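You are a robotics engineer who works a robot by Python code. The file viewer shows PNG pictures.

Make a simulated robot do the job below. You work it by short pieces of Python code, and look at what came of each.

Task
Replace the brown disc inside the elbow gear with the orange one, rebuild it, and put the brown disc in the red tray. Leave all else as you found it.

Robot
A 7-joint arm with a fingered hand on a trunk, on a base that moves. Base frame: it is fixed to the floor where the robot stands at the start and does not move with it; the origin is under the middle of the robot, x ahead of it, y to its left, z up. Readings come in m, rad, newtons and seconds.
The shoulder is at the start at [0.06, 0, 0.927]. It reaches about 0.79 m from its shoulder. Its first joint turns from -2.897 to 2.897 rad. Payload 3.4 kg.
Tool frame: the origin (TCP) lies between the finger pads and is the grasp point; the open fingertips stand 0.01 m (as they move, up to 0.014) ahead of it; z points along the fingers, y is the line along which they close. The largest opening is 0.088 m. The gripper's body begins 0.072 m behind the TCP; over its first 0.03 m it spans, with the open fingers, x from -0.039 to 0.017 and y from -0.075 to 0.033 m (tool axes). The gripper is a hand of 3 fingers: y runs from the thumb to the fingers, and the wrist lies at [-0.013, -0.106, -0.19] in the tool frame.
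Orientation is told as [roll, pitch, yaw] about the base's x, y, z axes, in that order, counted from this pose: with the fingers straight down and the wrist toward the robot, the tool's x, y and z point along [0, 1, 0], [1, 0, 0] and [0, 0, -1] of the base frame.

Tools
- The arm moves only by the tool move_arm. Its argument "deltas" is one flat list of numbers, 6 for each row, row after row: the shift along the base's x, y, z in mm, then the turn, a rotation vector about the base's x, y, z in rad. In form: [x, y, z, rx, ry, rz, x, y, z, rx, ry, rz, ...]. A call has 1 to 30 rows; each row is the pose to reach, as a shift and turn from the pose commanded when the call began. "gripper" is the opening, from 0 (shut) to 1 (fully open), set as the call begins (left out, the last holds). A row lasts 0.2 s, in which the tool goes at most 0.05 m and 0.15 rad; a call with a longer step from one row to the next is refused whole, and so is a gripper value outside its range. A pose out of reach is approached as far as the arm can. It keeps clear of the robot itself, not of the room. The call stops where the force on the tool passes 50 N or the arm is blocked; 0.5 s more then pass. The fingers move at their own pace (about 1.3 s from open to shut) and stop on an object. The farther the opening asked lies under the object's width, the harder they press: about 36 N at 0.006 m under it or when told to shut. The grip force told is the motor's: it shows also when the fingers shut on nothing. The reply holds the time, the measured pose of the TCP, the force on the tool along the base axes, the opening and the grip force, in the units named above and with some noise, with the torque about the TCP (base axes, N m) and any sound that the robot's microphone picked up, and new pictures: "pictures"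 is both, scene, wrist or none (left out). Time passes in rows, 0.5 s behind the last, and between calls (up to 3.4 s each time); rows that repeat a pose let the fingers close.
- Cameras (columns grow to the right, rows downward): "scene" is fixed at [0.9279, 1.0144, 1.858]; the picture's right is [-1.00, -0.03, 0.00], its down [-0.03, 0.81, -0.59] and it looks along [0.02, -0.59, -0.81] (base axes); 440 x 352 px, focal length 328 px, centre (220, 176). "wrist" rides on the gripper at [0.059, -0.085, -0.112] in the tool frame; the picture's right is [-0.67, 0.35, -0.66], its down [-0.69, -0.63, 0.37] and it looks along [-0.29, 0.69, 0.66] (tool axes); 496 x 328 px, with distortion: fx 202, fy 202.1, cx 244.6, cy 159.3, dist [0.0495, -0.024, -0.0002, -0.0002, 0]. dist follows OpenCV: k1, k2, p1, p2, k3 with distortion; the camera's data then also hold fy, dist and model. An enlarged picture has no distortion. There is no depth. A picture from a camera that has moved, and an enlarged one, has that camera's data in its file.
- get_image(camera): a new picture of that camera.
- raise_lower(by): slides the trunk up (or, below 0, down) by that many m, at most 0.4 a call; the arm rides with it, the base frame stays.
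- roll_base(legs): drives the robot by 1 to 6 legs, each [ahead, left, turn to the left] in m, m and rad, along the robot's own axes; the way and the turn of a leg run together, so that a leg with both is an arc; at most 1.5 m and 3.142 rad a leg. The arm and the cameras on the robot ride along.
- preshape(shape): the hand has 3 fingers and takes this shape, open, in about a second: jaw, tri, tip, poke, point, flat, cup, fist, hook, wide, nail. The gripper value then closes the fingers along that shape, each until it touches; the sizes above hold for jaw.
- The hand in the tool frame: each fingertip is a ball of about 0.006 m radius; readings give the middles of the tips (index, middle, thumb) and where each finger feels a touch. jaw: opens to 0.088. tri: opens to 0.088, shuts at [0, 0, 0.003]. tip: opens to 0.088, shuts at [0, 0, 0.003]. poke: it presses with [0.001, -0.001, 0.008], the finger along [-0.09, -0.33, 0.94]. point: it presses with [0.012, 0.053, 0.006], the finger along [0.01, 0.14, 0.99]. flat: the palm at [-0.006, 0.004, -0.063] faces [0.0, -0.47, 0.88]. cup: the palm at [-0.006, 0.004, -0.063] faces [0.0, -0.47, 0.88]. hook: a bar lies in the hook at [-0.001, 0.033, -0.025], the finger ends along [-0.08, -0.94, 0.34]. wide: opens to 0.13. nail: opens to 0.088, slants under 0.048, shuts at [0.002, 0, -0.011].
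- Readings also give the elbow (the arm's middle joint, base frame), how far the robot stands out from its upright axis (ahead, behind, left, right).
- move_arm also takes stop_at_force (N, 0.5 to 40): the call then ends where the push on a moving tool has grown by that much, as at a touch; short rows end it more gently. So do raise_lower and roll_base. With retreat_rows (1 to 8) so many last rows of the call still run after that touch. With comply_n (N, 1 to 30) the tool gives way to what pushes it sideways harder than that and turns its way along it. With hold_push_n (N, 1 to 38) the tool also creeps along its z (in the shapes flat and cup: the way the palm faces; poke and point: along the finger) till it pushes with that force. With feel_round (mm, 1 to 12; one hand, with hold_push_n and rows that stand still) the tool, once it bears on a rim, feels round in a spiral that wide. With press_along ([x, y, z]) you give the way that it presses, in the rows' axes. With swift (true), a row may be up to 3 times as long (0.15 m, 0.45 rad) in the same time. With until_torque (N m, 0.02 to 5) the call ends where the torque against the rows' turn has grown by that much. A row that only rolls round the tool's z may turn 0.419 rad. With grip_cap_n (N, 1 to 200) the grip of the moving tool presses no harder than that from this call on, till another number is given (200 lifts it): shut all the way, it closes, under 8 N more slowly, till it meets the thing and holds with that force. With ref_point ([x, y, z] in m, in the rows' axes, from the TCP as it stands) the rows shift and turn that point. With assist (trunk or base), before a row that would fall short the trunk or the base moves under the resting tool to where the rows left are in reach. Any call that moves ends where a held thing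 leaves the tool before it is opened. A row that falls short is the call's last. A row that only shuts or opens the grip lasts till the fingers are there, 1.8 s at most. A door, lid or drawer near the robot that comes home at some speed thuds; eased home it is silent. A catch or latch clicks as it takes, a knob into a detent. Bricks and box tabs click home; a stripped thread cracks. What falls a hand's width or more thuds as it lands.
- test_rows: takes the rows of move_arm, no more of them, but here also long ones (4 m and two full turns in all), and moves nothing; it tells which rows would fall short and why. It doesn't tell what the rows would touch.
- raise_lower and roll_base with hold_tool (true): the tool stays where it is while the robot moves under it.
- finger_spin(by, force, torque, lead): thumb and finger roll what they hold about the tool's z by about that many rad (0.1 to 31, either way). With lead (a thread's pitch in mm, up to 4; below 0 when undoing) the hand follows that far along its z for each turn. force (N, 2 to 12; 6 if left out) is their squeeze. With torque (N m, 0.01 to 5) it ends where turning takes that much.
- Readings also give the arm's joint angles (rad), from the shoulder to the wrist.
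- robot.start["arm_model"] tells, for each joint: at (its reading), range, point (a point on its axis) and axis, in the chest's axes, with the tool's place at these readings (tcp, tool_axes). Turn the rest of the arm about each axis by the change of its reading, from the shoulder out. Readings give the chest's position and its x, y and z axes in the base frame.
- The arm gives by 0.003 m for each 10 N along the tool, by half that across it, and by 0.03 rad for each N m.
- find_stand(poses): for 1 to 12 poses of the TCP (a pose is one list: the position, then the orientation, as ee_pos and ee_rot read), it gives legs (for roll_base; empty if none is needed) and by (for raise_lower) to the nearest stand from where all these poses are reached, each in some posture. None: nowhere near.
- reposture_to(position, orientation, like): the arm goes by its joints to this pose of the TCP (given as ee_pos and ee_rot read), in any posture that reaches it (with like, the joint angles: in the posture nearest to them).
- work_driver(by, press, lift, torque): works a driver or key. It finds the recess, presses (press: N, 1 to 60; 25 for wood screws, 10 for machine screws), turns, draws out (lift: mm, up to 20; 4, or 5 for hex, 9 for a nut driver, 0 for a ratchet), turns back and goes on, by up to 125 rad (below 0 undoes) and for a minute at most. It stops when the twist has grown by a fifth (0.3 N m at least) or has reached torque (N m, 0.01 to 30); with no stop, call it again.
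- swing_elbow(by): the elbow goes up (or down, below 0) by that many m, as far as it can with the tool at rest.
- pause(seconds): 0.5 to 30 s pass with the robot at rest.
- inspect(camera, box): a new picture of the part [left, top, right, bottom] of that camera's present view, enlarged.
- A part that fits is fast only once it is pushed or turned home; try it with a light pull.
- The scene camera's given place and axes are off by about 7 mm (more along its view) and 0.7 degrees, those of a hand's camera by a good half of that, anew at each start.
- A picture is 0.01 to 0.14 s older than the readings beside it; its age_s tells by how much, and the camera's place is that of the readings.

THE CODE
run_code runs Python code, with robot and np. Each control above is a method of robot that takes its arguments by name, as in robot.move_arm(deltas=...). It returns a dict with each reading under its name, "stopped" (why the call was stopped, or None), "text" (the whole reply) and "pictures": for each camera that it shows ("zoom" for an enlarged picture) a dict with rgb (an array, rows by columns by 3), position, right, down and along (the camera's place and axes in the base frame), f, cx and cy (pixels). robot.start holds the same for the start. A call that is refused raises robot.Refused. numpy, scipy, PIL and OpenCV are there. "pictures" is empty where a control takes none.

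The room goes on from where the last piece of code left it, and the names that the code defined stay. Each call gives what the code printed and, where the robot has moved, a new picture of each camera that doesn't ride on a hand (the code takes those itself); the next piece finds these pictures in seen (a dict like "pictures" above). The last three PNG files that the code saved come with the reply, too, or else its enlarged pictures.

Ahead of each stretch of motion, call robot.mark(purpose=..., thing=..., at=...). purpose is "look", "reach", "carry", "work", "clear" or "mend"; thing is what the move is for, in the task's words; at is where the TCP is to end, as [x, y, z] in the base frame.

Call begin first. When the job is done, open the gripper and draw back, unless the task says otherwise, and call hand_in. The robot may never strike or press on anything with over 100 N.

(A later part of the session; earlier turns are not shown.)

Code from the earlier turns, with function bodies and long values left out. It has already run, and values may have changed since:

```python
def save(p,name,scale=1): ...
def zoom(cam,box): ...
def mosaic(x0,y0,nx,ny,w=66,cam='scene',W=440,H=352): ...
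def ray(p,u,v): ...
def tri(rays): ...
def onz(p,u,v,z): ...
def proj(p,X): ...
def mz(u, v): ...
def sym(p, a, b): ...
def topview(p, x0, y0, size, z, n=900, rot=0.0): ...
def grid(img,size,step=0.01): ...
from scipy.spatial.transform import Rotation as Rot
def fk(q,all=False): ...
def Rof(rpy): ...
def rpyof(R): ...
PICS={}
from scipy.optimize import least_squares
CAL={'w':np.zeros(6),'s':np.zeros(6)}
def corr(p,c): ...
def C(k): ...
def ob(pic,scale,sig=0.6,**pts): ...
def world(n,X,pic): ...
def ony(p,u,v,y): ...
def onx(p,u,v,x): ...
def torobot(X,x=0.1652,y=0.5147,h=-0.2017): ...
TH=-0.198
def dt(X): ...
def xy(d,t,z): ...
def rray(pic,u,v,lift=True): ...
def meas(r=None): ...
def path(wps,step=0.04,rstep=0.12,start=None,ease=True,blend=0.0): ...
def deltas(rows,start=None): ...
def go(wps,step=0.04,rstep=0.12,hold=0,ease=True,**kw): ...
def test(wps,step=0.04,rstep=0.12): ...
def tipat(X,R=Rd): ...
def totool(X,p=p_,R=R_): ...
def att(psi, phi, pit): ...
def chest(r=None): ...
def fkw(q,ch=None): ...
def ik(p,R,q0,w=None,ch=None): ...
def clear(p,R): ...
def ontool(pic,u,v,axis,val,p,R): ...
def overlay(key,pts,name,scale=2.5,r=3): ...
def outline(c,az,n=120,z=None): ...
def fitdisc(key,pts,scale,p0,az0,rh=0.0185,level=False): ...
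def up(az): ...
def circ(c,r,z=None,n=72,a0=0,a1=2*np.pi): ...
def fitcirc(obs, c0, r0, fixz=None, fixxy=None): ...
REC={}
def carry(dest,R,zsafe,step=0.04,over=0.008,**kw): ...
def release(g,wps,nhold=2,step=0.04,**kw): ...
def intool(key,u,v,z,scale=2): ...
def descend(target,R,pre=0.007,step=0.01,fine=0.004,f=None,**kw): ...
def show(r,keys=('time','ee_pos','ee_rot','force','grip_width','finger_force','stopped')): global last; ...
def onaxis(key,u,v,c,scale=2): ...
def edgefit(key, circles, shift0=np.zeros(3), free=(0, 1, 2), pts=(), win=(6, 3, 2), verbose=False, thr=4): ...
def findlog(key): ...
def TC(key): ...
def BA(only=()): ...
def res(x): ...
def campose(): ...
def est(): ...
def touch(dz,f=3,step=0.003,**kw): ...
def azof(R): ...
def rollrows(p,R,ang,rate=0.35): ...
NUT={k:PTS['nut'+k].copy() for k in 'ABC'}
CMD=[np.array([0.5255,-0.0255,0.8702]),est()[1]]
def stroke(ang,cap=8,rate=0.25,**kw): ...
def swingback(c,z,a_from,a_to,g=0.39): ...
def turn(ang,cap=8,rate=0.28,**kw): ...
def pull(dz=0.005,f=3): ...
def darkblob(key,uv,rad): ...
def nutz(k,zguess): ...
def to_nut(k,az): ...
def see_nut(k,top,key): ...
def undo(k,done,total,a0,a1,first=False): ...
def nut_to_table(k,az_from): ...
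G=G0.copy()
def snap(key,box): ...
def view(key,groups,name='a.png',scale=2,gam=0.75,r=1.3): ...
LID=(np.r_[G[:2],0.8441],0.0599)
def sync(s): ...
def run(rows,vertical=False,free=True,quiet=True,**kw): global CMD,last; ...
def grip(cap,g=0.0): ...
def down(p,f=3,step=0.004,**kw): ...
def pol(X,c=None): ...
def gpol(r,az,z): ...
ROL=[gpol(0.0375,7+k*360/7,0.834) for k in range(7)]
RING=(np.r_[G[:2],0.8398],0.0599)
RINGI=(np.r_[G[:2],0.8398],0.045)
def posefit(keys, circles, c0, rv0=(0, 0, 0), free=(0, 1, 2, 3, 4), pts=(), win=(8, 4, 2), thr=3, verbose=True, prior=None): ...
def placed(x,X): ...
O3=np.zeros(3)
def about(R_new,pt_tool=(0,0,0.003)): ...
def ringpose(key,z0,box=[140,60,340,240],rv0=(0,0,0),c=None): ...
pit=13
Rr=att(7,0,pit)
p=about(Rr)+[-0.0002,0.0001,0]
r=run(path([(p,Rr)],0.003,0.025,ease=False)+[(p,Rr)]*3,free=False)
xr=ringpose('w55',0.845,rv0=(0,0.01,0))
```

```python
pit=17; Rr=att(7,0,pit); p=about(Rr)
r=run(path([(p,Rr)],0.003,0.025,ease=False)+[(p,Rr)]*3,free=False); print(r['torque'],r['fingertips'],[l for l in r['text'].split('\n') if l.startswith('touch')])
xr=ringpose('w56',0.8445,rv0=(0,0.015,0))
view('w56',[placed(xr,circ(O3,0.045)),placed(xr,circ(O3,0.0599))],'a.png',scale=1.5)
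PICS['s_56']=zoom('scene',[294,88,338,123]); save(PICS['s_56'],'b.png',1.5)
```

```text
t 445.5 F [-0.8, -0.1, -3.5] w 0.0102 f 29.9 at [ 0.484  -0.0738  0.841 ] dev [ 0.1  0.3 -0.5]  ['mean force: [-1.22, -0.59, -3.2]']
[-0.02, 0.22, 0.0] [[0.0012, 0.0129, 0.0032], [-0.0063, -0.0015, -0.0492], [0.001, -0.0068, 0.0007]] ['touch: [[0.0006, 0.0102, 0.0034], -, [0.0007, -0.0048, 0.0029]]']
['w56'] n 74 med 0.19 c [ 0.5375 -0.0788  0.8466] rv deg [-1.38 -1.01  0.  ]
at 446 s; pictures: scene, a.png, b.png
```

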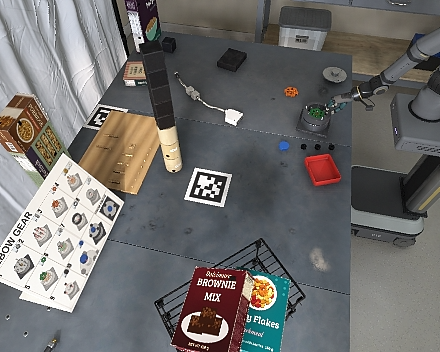

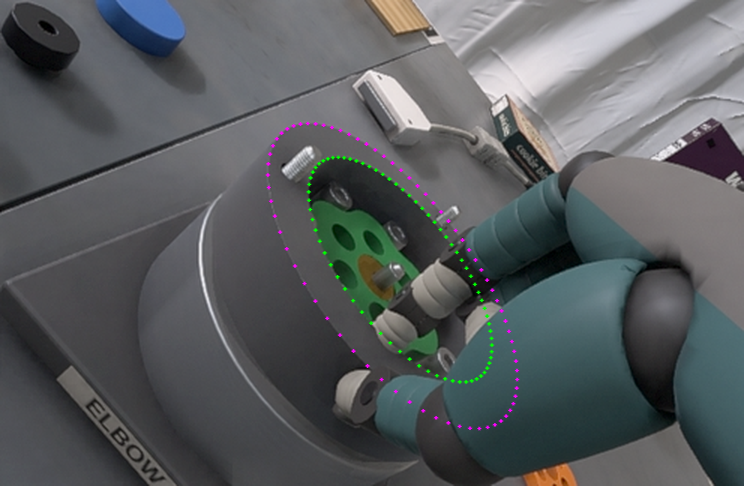

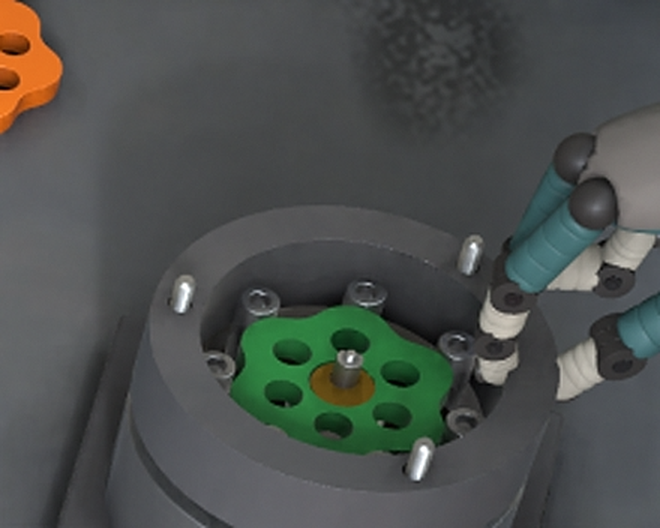

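```python
Rr=att(7,0.7,16.4); p=about(Rr)+[0.0004,0,0]
robot.mark(purpose='carry',thing='ring of the elbow gear',at=list(p+[0,0,0.055]))
r=run(path([(p+[0,0,0.003],Rr),(p+[0,0,0.055],Rr)],0.004,ease=False),vertical=True,stop_at_force=7,free=False); print(r['torque'])
xr=ringpose('w57',CMD[0][2]+0.005,rv0=(0,0,0))
view('w57',[placed(xr,circ(O3,0.045)),placed(xr,circ(O3,0.0599))],'a.png',scale=2)
PICS['s_57']=zoom('scene',[292,80,346,123]); save(PICS['s_57'],'b.png',1.5)
REC['ring_up']=[CMD[0].copy(),CMD[1].copy(),xr]
```

```text
t 449.0 F [0.0, 0.5, -2.9] w 0.0112 f 29.9 at [ 0.4834 -0.0737  0.8978] dev [-0.9  0.5  1.3]  []
[0.12, 0.15, -0.04]
['w57'] n 19 med 0.31 c [ 0.5192 -0.077   0.9131] rv deg [-4.95  1.15  0.  ]
at 449 s; pictures: scene, a.png, b.png
```

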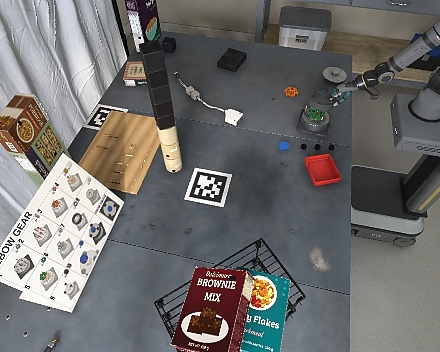

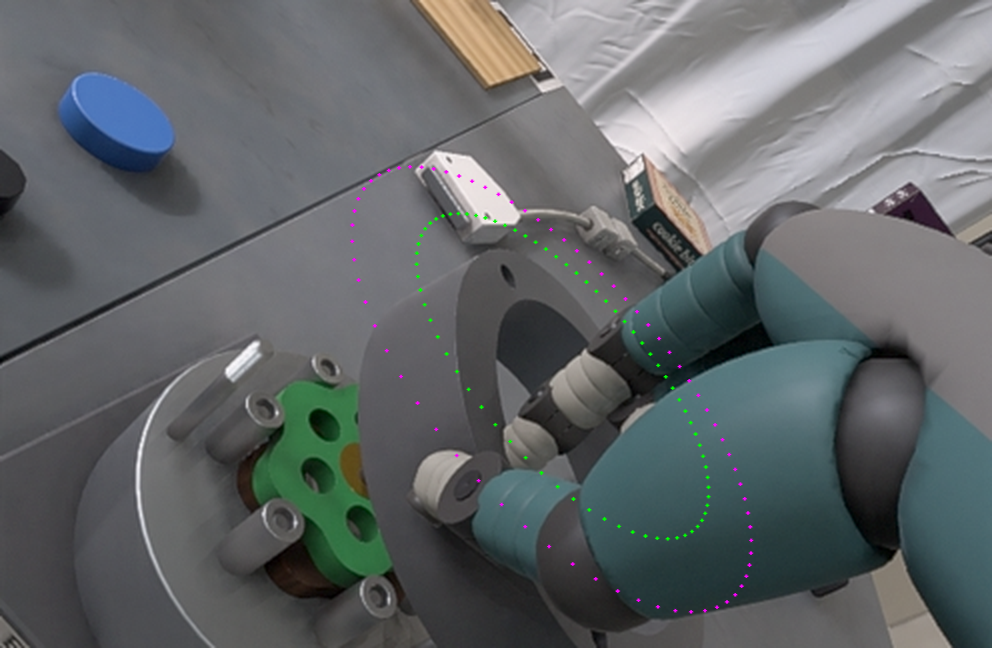

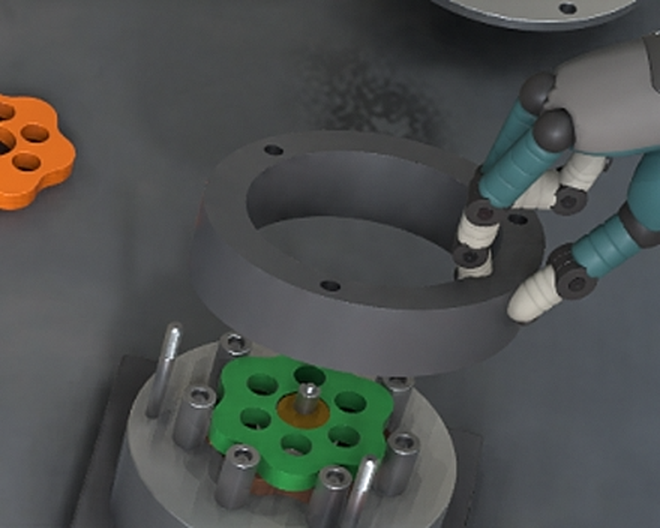

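```python
HOLES={k:np.r_[(NUT[k]-G)[:2],0] for k in 'ABC'}
best=None
for names in ('BCA','ABC','CAB'):
    pts=[(HOLES[n],np.array(q)/1.5,'s_57') for n,q in zip(names,[(273,149),(517,219),(330,286)])]+[(HOLES[names[2]],np.array((508,275))/2,'w57')]
    f=least_squares(lambda x:np.ravel([proj(C(k),placed(x,X))[0]-uv for X,uv,k in pts]),np.r_[0.53,-0.1,0.9,0,0,{'BCA':-0.5,'ABC':-2.5,'CAB':1.5}[names]],x_scale=[.001]*3+[.01]*3)
    Rm=Rot.from_rotvec(f.x[3:]); print(names,f.x[:3],'normal',Rm.apply([0,0,1]),'yaw',Rm.as_euler('zyx',degrees=True),np.abs(f.fun).max())
    if names=='BCA': xr=f.x
print(last['fingertips'],[l for l in last['text'].split('\n') if l.startswith('touch')])
for nm,t_ in zip(('index','thumb'),(last['fingertips'][0],last['fingertips'][2])):
    L=Rot.from_rotvec(xr[3:]).inv().apply(CMD[0]+CMD[1]@np.array(t_)-xr[:3]); print(nm,'r %.4f az %.1f z %.4f'%(np.hypot(*L[:2]),np.degrees(np.arctan2(L[1],L[0])-TH)%360,L[2]))
view('w57',[placed(xr,circ(O3,0.045)),placed(xr,circ(O3,0.0599))],'a.png',scale=1.5)
PICS['s_57b']=zoom('scene',[300,84,340,116]); view('s_57b',[placed(xr,circ(O3,0.045)),placed(xr,circ(O3,0.0599))],'b.png',scale=2.2,r=1)
```

```text
BCA [ 0.5254 -0.1065  0.897 ] normal [-0.0284 -0.1479  0.9886] yaw [-38.9296  -1.6297   8.5089] 1.7393869207622288
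ABC [ 0.5253 -0.1065  0.897 ] normal [-0.0279 -0.1486  0.9885] yaw [-158.9592   -1.6012    8.5485] 1.736112311714436
CAB [ 0.5254 -0.1064  0.897 ] normal [-0.0273 -0.1483  0.9886] yaw [81.0143 -1.5664  8.5292] 1.7396249694781716
[[0.0001, 0.0118, 0.0028], [-0.0063, -0.0015, -0.0492], [0.0105, -0.0049, -0.0005]] ['touch: [[0.0025, 0.01, 0.0015], -, [0.0091, -0.0043, 0.0033]]']
index r 0.0426 az 183.4 z -0.0037
thumb r 0.0621 az 187.2 z -0.0064
at 449 s; pictures: a.png, b.png
```

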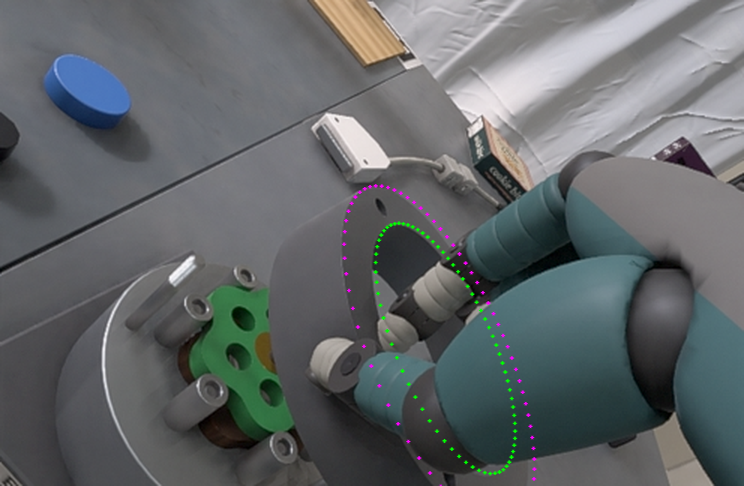

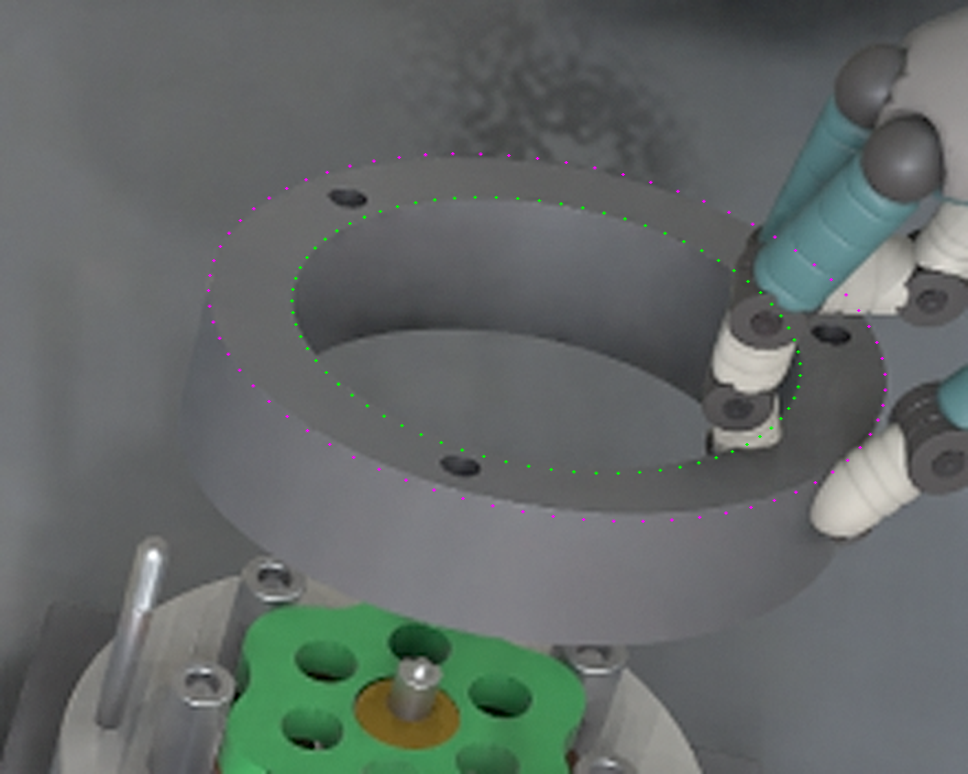

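```python
Rm=Rot.from_rotvec(xr[3:]).as_matrix(); n=Rm[:,2]
ax=np.cross(n,[0,0,1]); Rfix=Rot.from_rotvec(ax/np.linalg.norm(ax)*np.arccos(n[2])).as_matrix()
cin=CMD[1].T@(xr[:3]-CMD[0]); Rn=Rfix@CMD[1]
def tcp_for(c,R): return np.array(c)-R@cin
dest=xy(0.575,-0.445,0.762+0.028)
print(dt(tcp_for(dest,Rn)),rpyof(Rn))
c0=xr[:3].copy(); u=dest-c0; u[2]=0; u/=np.linalg.norm(u)
wps=[(tcp_for(c0+u*0.01+[0,0,0.006],CMD[1]),CMD[1]),(tcp_for(c0+u*0.13+[0,0,0.003],Rn),Rn),(tcp_for(np.r_[(dest-u*0.05)[:2],0.865],Rn),Rn),(tcp_for(dest+[0,0,0.04],Rn),Rn),(tcp_for(dest+[0,0,0.018],Rn),Rn)]
t=test(wps,0.024)
if 'fall' not in t['text']:
    robot.mark(purpose='carry',thing='ring of the elbow gear',at=list(tcp_for(dest,Rn)))
    r=go(wps,0.024); print(r['torque'],r['fingertips'],r['joint angles'])
    uv=proj(C('s0'),dest+[0,0,0.015])[0]; PICS['s_58']=zoom('scene',[uv[0]-24,uv[1]-20,uv[0]+30,uv[1]+23])
    x=np.r_[dest+[0,0,0.018],0,0,0]; view('s_58',[placed(x,circ(O3,0.045)),placed(x,circ(O3,0.0599))],'b.png',scale=2,r=1)
    snap('w58',[140,60,340,300]); view('w58',[placed(x,circ(O3,0.045)),placed(x,circ(O3,0.0599))],'a.png',scale=1.5)
```

```text
[ 0.5284 -0.4218  0.7859] [-0.1435 -0.2658 -0.0333]
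22 every row is in reach
fingertips at the last pose, as now bent (base frame): [[0.447, -0.518, 0.804], [0.42, -0.517, 0.851], [0.431, -0.507, 0.801]]
  t 450.8 F [0.6, -0.7, -0.8] w 0.0002 f 17.1 at [ 0.4731 -0.1743  0.9006] dev [ 38.  343.2  96.7] STOP stopped in row 7: the held thing left the tool; the commanded pose is  []
[0.01, 0.03, 0.02] [[0.0028, -0.0045, -0.0001], [-0.0077, -0.0039, -0.0405], [-0.0047, 0.0053, -0.0009]] [-0.574, 0.089, -0.784, 2.463, -0.675, -0.387, 0.41]
at 451 s; pictures: scene, b.png, a.png
```

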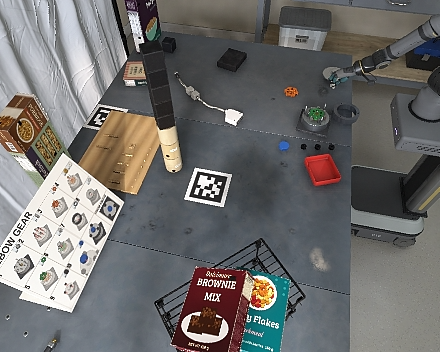

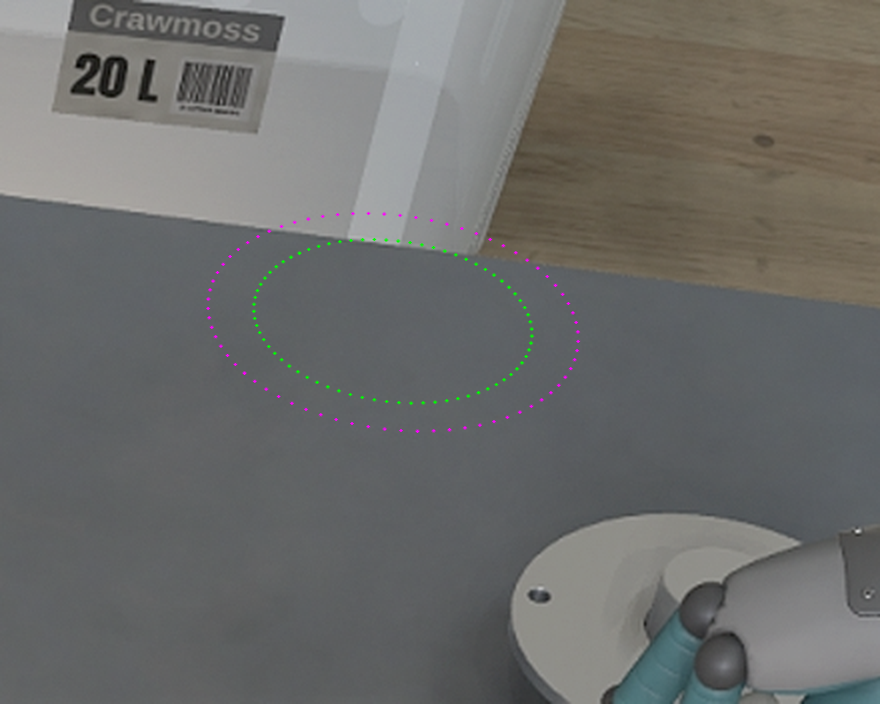

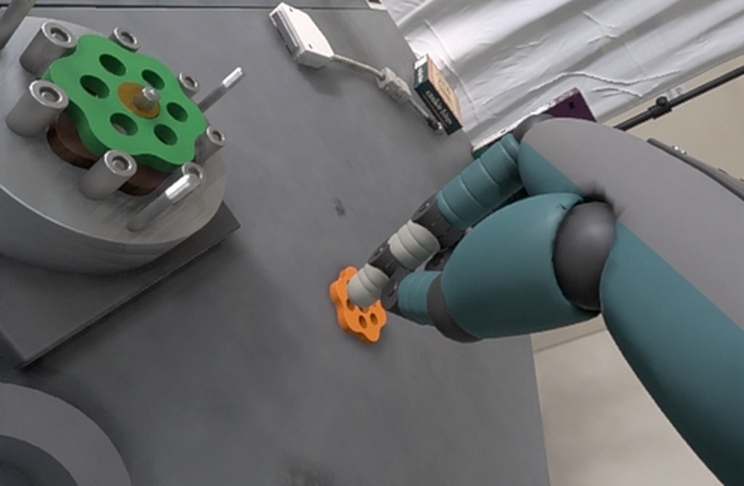

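```python
print(last['text'])
PICS['s_59']=zoom('scene',[322,92,372,132]); save(PICS['s_59'],'a.png',2.5)
PICS['s_59g']=zoom('scene',[296,94,340,129]); save(PICS['s_59g'],'b.png',2)
snap('w59',[0,100,300,328]); view('w59',[[CMD[0]]],'c.png',scale=2)
```

```text
time: 450.8
ee_pos: [0.4723, -0.1744, 0.8996]
ee_rot: [-0.108, -0.279, -0.04]
force: [0.6, -0.7, -0.8]
torque: [0.01, 0.03, 0.02]
grip_width: 0.0002
finger_force: 17.1
shape: tip
fingertips: [[0.0028, -0.0045, -0.0001], [-0.0077, -0.0039, -0.0405], [-0.0047, 0.0053, -0.0009]]
joint angles: [-0.574, 0.089, -0.784, 2.463, -0.675, -0.387, 0.41]
elbow: [0.1339, -0.0696, 1.2872]
joints allow a turn about the tool's z of: [0.0, -5.76]
trunk travel left (down, up): [-0.503, 0.087]
robot x, y, heading: [0.0247, -0.0588, -0.19]
stands out: [0.494, 0.261, 0.27, 0.266]
chest position: [0.0214, -0.0516, 1.0309]
chest axes: [[0.9822, -0.1877, 0.0006], [0.1877, 0.9822, -0.0006], [-0.0004, 0.0007, 1.0]]
stops so far: 1, the hardest at 76 N
stopped in row 7: the held thing left the tool; the commanded pose is now the measured one
at 451 s; pictures: a.png, b.png, c.png
```

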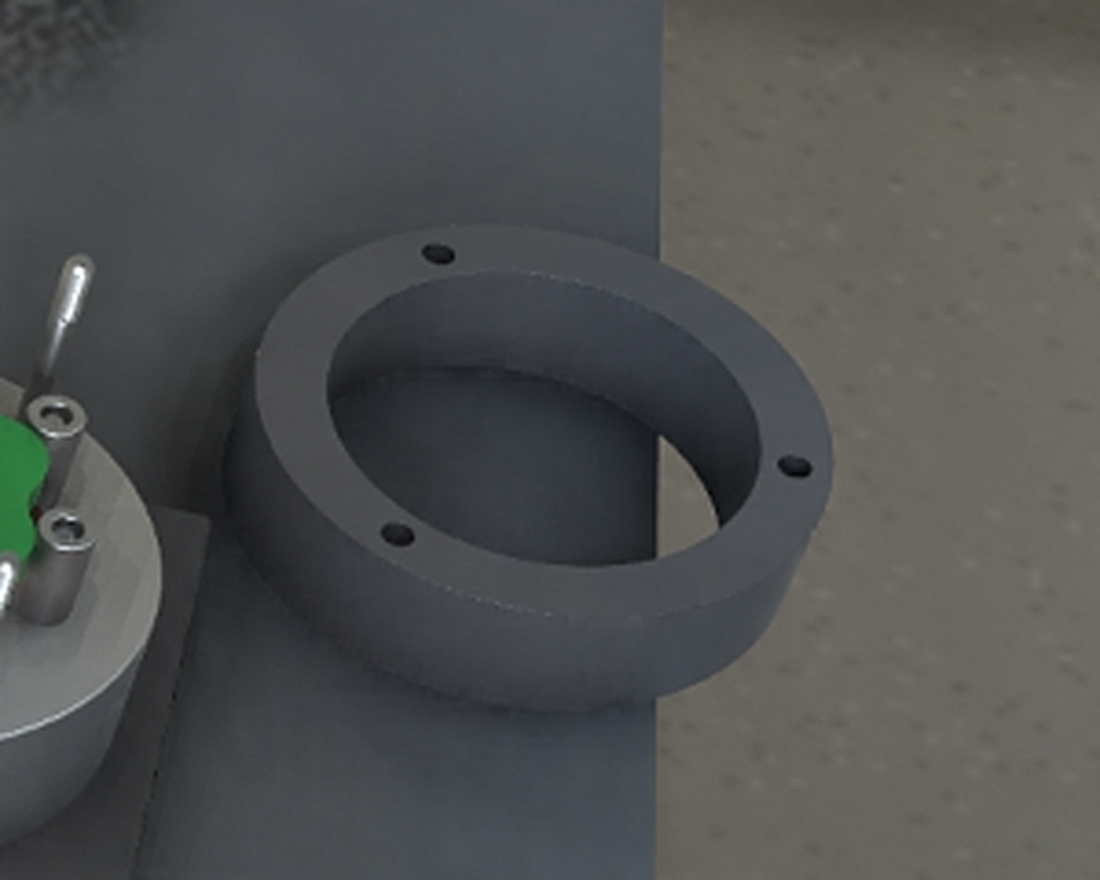

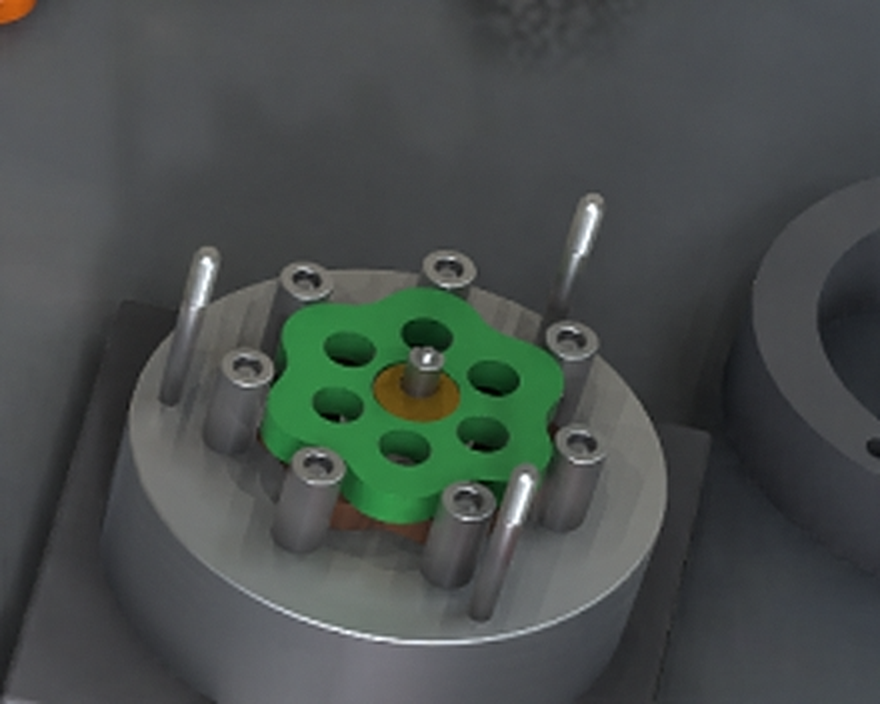

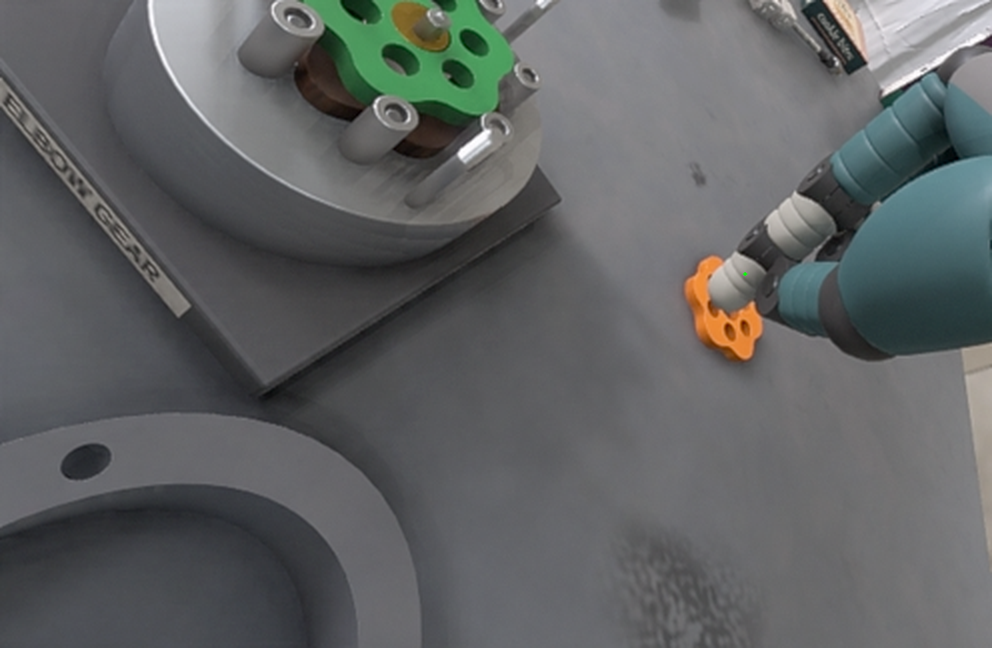

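```python
r=robot.get_image(camera='scene')
print(r['text'])
```

```text
taken
at 451 s; pictures: none, as the robot has not moved
```

```python
p=robot.get_image(camera='scene')['pictures']['scene']; PICS['s60']=p
save(p,'a.png',2.5)
uv=proj(C('s60'),np.array([xy(0.45,-0.03,0.79)]))[0]; print(uv)
z=zoom('scene',[int(uv[0]-40),int(uv[1]-32),int(uv[0]+40),int(uv[1]+32)]); PICS['s61']=z; save(z,'b.png',2)
w=robot.get_image(camera='wrist')['pictures']['wrist']; save(w,'c.png',2)
print(z['rgb'].shape)
```

```text
[336.0983 114.3033]
(352, 440, 3)
at 451 s; pictures: a.png, b.png, c.png
```

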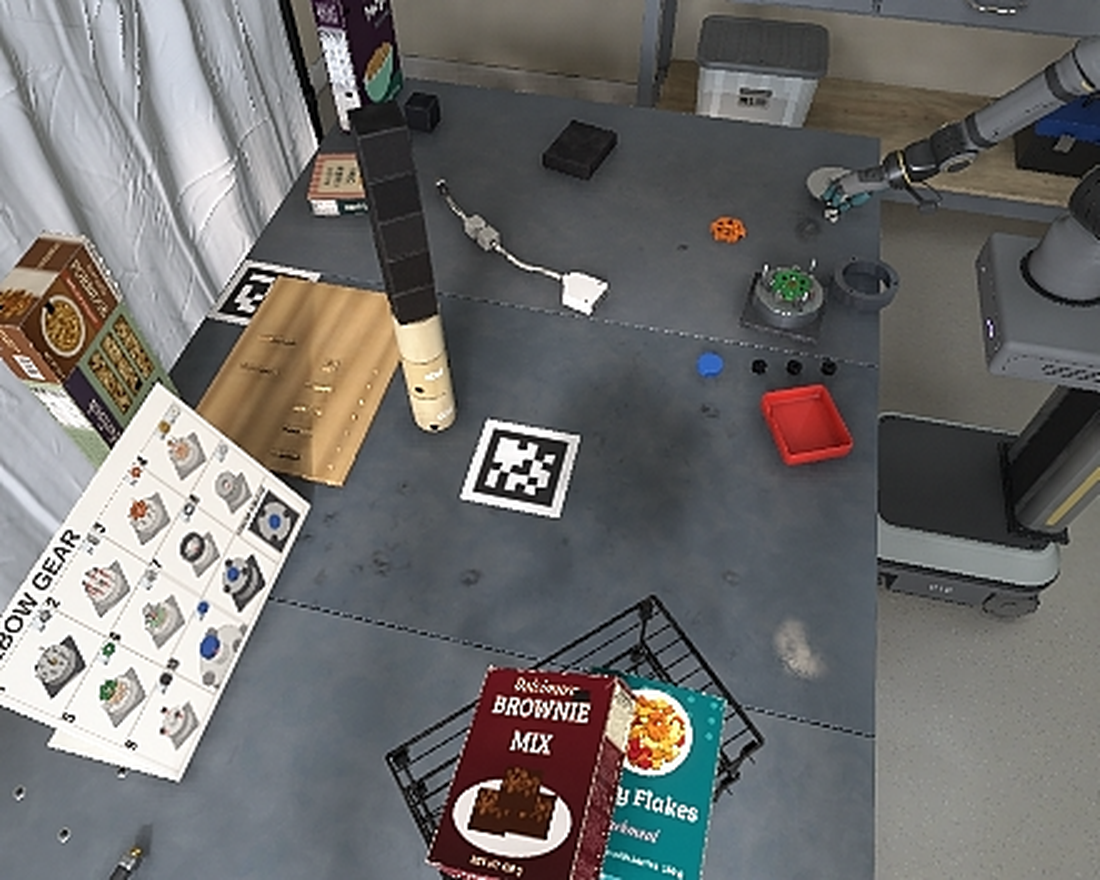

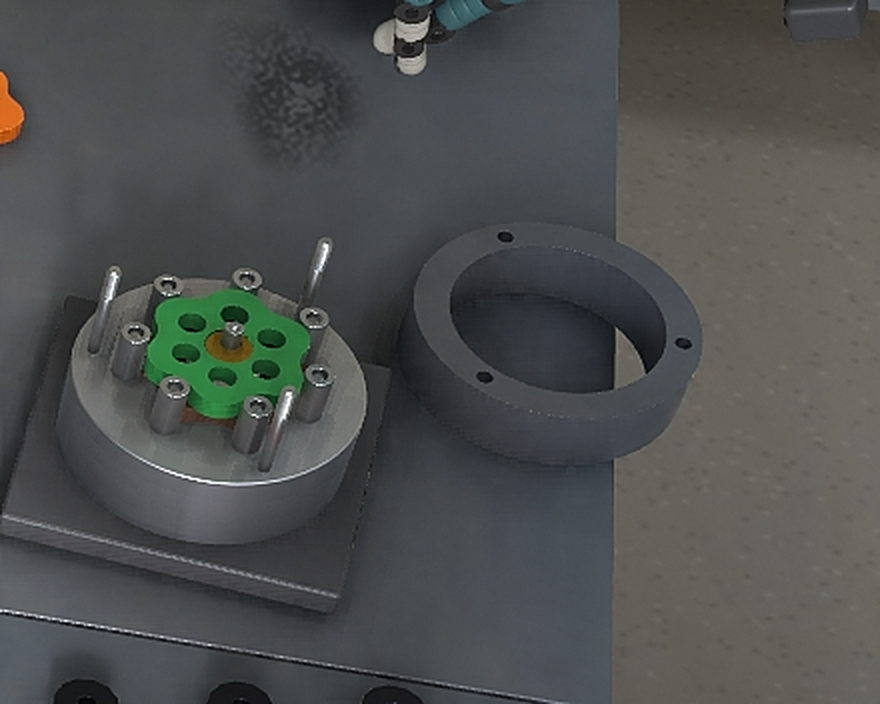

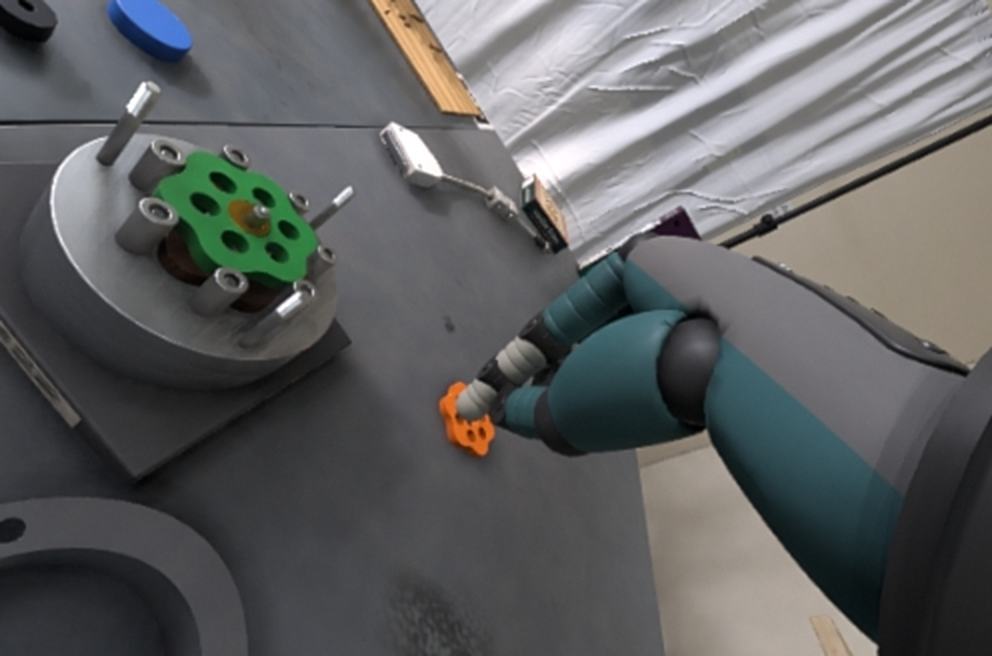

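```python
print(HOLES if 'HOLES' in globals() else None); print(RING,RINGI,LID)
H1=[onz(C('s_59'),u/2.5,v/2.5,0.790) for u,v in [(438,254),(794,466),(398,534)]]
H2=[onz(C('s61'),u/2,v/2,0.790) for u,v in [(505,237),(683,343),(485,377)]]
for H in (H1,H2):
    c=np.mean(H,0); print(c,dt(c),[pol(h,c) for h in H])
print({k:(v if not isinstance(v,(list,tuple)) else v[0]) for k,v in REC.items()})
```

```text
{'A': array([-0.011 ,  0.0508,  0.    ]), 'B': array([ 0.0495, -0.0158,  0.    ]), 'C': array([-0.0385, -0.035 ,  0.    ])}
(array([ 0.5387, -0.0787,  0.8398]), 0.0599) (array([ 0.5387, -0.0787,  0.8398]), 0.045) (array([ 0.5387, -0.0787,  0.8441]), 0.0599)
[ 0.3823 -0.1417  0.79  ] [ 0.4027 -0.0637  0.79  ] [(np.float64(51.8), np.float64(295.9)), (np.float64(51.8), np.float64(175.9)), (np.float64(51.8), np.float64(55.9))]
[ 0.3823 -0.1417  0.79  ] [ 0.4027 -0.0637  0.79  ] [(np.float64(51.8), np.float64(295.9)), (np.float64(51.8), np.float64(175.9)), (np.float64(51.8), np.float64(55.9))]
{'cap_grasp': {'cmd': [array([ 0.5389, -0.08  ,  0.864 ]), array([[-0.2106,  0.9776,  0.    ],
       [ 0.9776,  0.2106,  0.    ],
       [ 0.    ,  0.    , -1.    ]])], 'meas': (array([ 0.5366, -0.0802,  0.8627]), array([[-0.2124,  0.9772,  0.0021],
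       [ 0.9772,  0.2124,  0.0045],
       [ 0.004 ,  0.003 , -1.    ]])), 'tips': [[-0.0001, 0.0272, 0.0031], [-0.0065, -0.0028, -0.042], [-0.0002, -0.0233, 0.0023]]}, 'cap_table': {'meas': (array([0.6867, 0.0621, 0.7723]), array([[-0.2114,  0.9774,  0.0006],
       [ 0.9774,  0.2114,  0.0022],
       [ 0.002 ,  0.001 , -1.    ]])), 'tips': [[-0.0001, 0.0272, 0.0031], [-0.0071, -0.0018, -0.0494], [0.0004, -0.0221, 0.0016]]}, 'nutA': array([0.6048, 0.0672, 0.7784]), 'nutC': array([0.5442, 0.0692, 0.7741]), 'nutB': array([0.4834, 0.0711, 0.7763]), 'lid_grasp': array([ 0.5368, -0.0771,  0.835 ]), 'hub_grasp': array([ 0.5377, -0.0771,  0.8585]), 'hub_table': array([ 0.3916, -0.4107,  0.8068]), 'ring_grasp': array([ 0.4853, -0.0746,  0.8355]), 'ring_up': array([ 0.4843, -0.0742,  0.8965])}
at 451 s; pictures: none, as the robot has not moved
```

```python
print(ROL, CMD)
snap('w62',[40,30,200,180])
z=PICS['w62']; print(z['rgb'].shape)
view('w62',[np.vstack([circ(np.r_[r_[:2],0.834],0.006,n=12) for r_ in ROL]),[np.r_[NUT[k][:2],0.8555] for k in 'ABC']+[np.r_[G[:2],0.840]]],'a.png',scale=2.4)
uv=proj(C('s60'),np.r_[G[:2],0.83])[0]
PICS['s62']=zoom('scene',[int(uv[0]-18),int(uv[1]-15),int(uv[0]+18),int(uv[1]+14)])
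view('s62',[np.vstack([circ(np.r_[r_[:2],0.834],0.006,n=12) for r_ in ROL]),[np.r_[NUT[k][:2],0.8555] for k in 'ABC']+[np.r_[G[:2],0.840]]],'b.png',scale=2.4)
print(last['text'])
```

```text
[array([ 0.5761, -0.0815,  0.834 ]), array([ 0.5642, -0.0512,  0.834 ]), array([ 0.5331, -0.0416,  0.834 ]), array([ 0.5062, -0.0599,  0.834 ]), array([ 0.5038, -0.0924,  0.834 ]), array([ 0.5276, -0.1145,  0.834 ]), array([ 0.5598, -0.1097,  0.834 ])] [array([ 0.4731, -0.1743,  0.9006]), array([[ 0.0688,  0.9606,  0.2695],
       [ 0.9923, -0.038 , -0.118 ],
       [-0.1032,  0.2755, -0.9558]])]
(324, 496, 3)
time: 450.8
ee_pos: [0.4723, -0.1744, 0.8996]
ee_rot: [-0.108, -0.279, -0.04]
force: [0.6, -0.7, -0.8]
torque: [0.01, 0.03, 0.02]
grip_width: 0.0002
finger_force: 17.1
shape: tip
fingertips: [[0.0028, -0.0045, -0.0001], [-0.0077, -0.0039, -0.0405], [-0.0047, 0.0053, -0.0009]]
joint angles: [-0.574, 0.089, -0.784, 2.463, -0.675, -0.387, 0.41]
elbow: [0.1339, -0.0696, 1.2872]
joints allow a turn about the tool's z of: [0.0, -5.76]
trunk travel left (down, up): [-0.503, 0.087]
robot x, y, heading: [0.0247, -0.0588, -0.19]
stands out: [0.494, 0.261, 0.27, 0.266]
chest position: [0.0214, -0.0516, 1.0309]
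chest axes: [[0.9822, -0.1877, 0.0006], [0.1877, 0.9822, -0.0006], [-0.0004, 0.0007, 1.0]]
stops so far: 1, the hardest at 76 N
stopped in row 7: the held thing left the tool; the commanded pose is now the measured one
at 451 s; pictures: a.png, b.png
```

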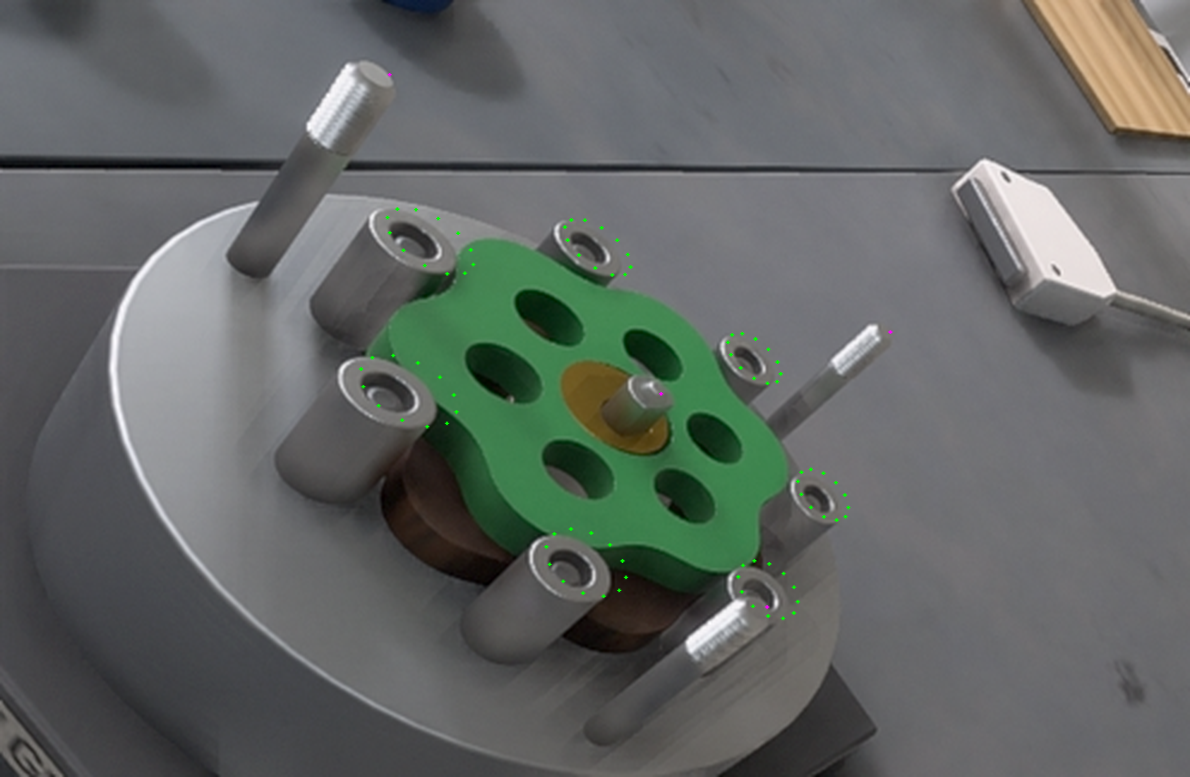

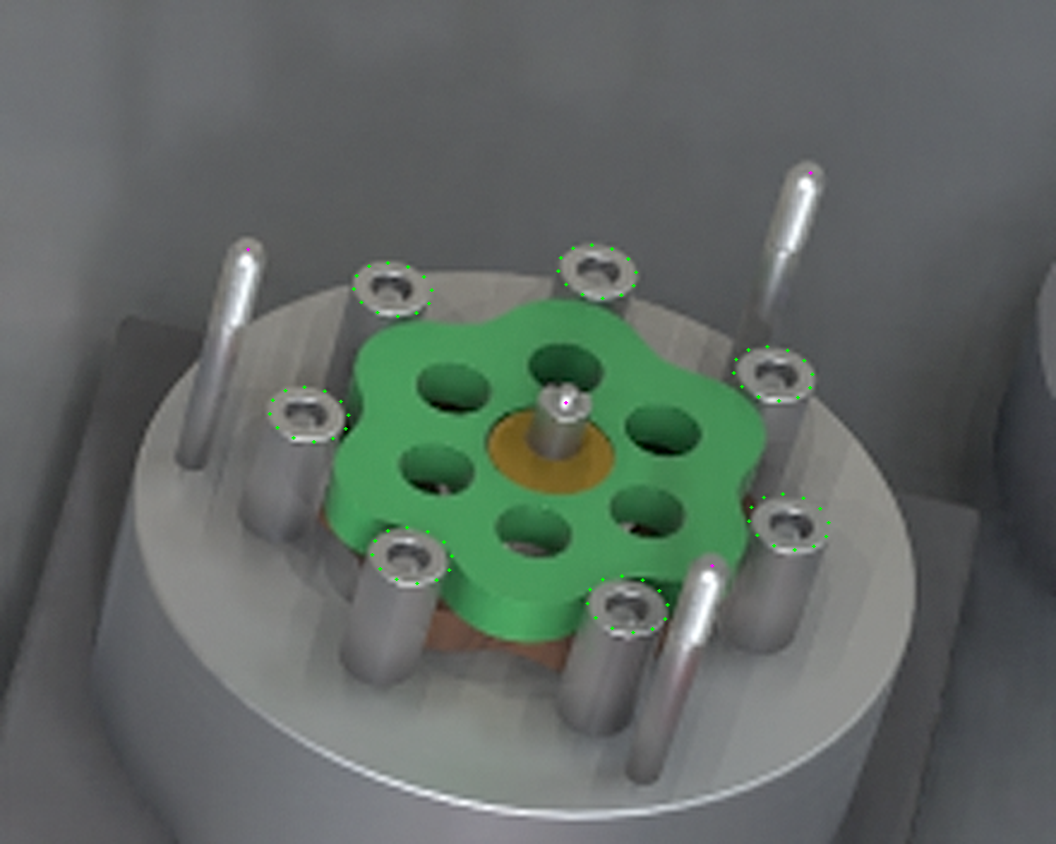

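```python
def cyc(n=360,R=0.0375,Rr=0.0062,e=0.0023,N=7):
    t=np.linspace(0,2*np.pi,n,endpoint=False)
    P=np.c_[R*np.cos(t)+e*np.cos(N*t),R*np.sin(t)+e*np.sin(N*t)]
    T=np.c_[-R*np.sin(t)-e*N*np.sin(N*t),R*np.cos(t)+e*N*np.cos(N*t)]; T/=np.linalg.norm(T,axis=1)[:,None]
    Nn=np.c_[T[:,1],-T[:,0]]
    return P-Rr*Nn,Nn      # a lobe points along +x
def rot2(a): a=np.radians(a); return np.array([[np.cos(a),-np.sin(a)],[np.sin(a),np.cos(a)]])
def outline(c,lobe_az,n=180,**kw):
    P,_=cyc(n,**kw); P=P@rot2(lobe_az+np.degrees(TH)).T; return np.c_[P+c[:2],np.full(n,c[2])]
def holes(c,az,r=0.00575,n=16):
    return np.vstack([circ(np.r_[c[:2]+rot2(az+60*k+np.degrees(TH))@[0.0185,0],c[2]],r,n=n) for k in range(6)])
# sync the wrist picture on the rollers' tops and stud tips
pts=[(np.r_[ROL[i][:2],0.834],np.array(uv)/2.4) for i,uv in [(0,(747,361)),(1,(588,251)),(2,(412,240)),(3,(386,393)),(4,(569,567)),(5,(757,594)),(6,(817,497))]]
cam=C('w62')
def res(x):
    q=corr(cam,x); return np.r_[np.concatenate([proj(q,X)[0]-uv for X,uv in pts]),x[3:]*100]
s=least_squares(res,np.zeros(6),x_scale=0.001); print(s.x*1000,s.fun.round(1))
```

```text
[ 2.1042  0.0295  4.6775  5.9084 -9.4291  1.6244] [-0.1 -0.2 -0.7 -1.2  0.3  0.5  0.5 -0.3 -0.1  0.1  0.2  0.3 -0.4  0.6  0.6 -0.9  0.2]
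at 451 s; pictures: none, as the robot has not moved
```

```python
CAL['x']=CAL['w']
W62=corr(cam,s.x)
feat={'h24':((653,354),(437,469)),'h84':((549,316),(533,531)),'h144':((503,372),(647,511)),'h204':((578,469),(663,429)),'h264':((685,496),(565,368)),'h324':((715,438),(454,387)),'cam':((615,407),(551,450)),'shaft':((650,391),(565,402))}
for k,(a,b) in feat.items():
    X,e=tri([ray(W62,a[0]/2.4,a[1]/2.4),ray(C('s62'),b[0]/2.4,b[1]/2.4)]); print(k,X,pol(X),np.round(np.array(e)*1000,1)); feat[k]=X
Hh=np.array([feat[k] for k in list(feat)[:6]]); gc=Hh.mean(0); print(gc,pol(gc),[pol(h,gc) for h in Hh])
def vw(cam,groups,name,scale=2.4,**kw):
    PICS['q_']=cam; CAL['q']=np.zeros(6); view('q_',groups,name,scale,**kw)
bc=np.r_[2*G[:2]-gc[:2],0.820]
groups=[outline(gc,24.5),holes(gc,24.5),outline(bc,54.5),outline(bc-[0,0,0.008],54.5)]
vw(W62,groups,'a.png'); vw(C('s62'),groups,'b.png')
```

```text
h24 [ 0.5576 -0.0717  0.8325] (np.float64(20.1), np.float64(31.6)) [0.1 0.1]
h84 [ 0.5447 -0.0587  0.8325] (np.float64(20.9), np.float64(84.5)) [0.1 0.1]
h144 [ 0.5268 -0.0635  0.8325] (np.float64(19.3), np.float64(139.3)) [0.1 0.1]
h204 [ 0.5219 -0.0813  0.8326] (np.float64(17.0), np.float64(200.2)) [0.1 0.1]
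h264 [ 0.535  -0.0944  0.8326] (np.float64(16.1), np.float64(268.2)) [0. 0.]
h324 [ 0.5526 -0.0896  0.8326] (np.float64(17.7), np.float64(333.3)) [0. 0.]
cam [ 0.5396 -0.0763  0.8325] (np.float64(2.6), np.float64(81.6)) [0. 0.]
shaft [ 0.5391 -0.0783  0.8406] (np.float64(0.6), np.float64(55.2)) [0.1 0.1]
[ 0.5398 -0.0765  0.8326] (np.float64(2.4), np.float64(74.3)) [(np.float64(18.4), np.float64(26.4)), (np.float64(18.5), np.float64(85.9)), (np.float64(18.4), np.float64(146.1)), (np.float64(18.5), np.float64(206.3)), (np.float64(18.4), np.float64(266.4)), (np.float64(18.4), np.float64(325.8))]
at 451 s; pictures: a.png, b.png
```

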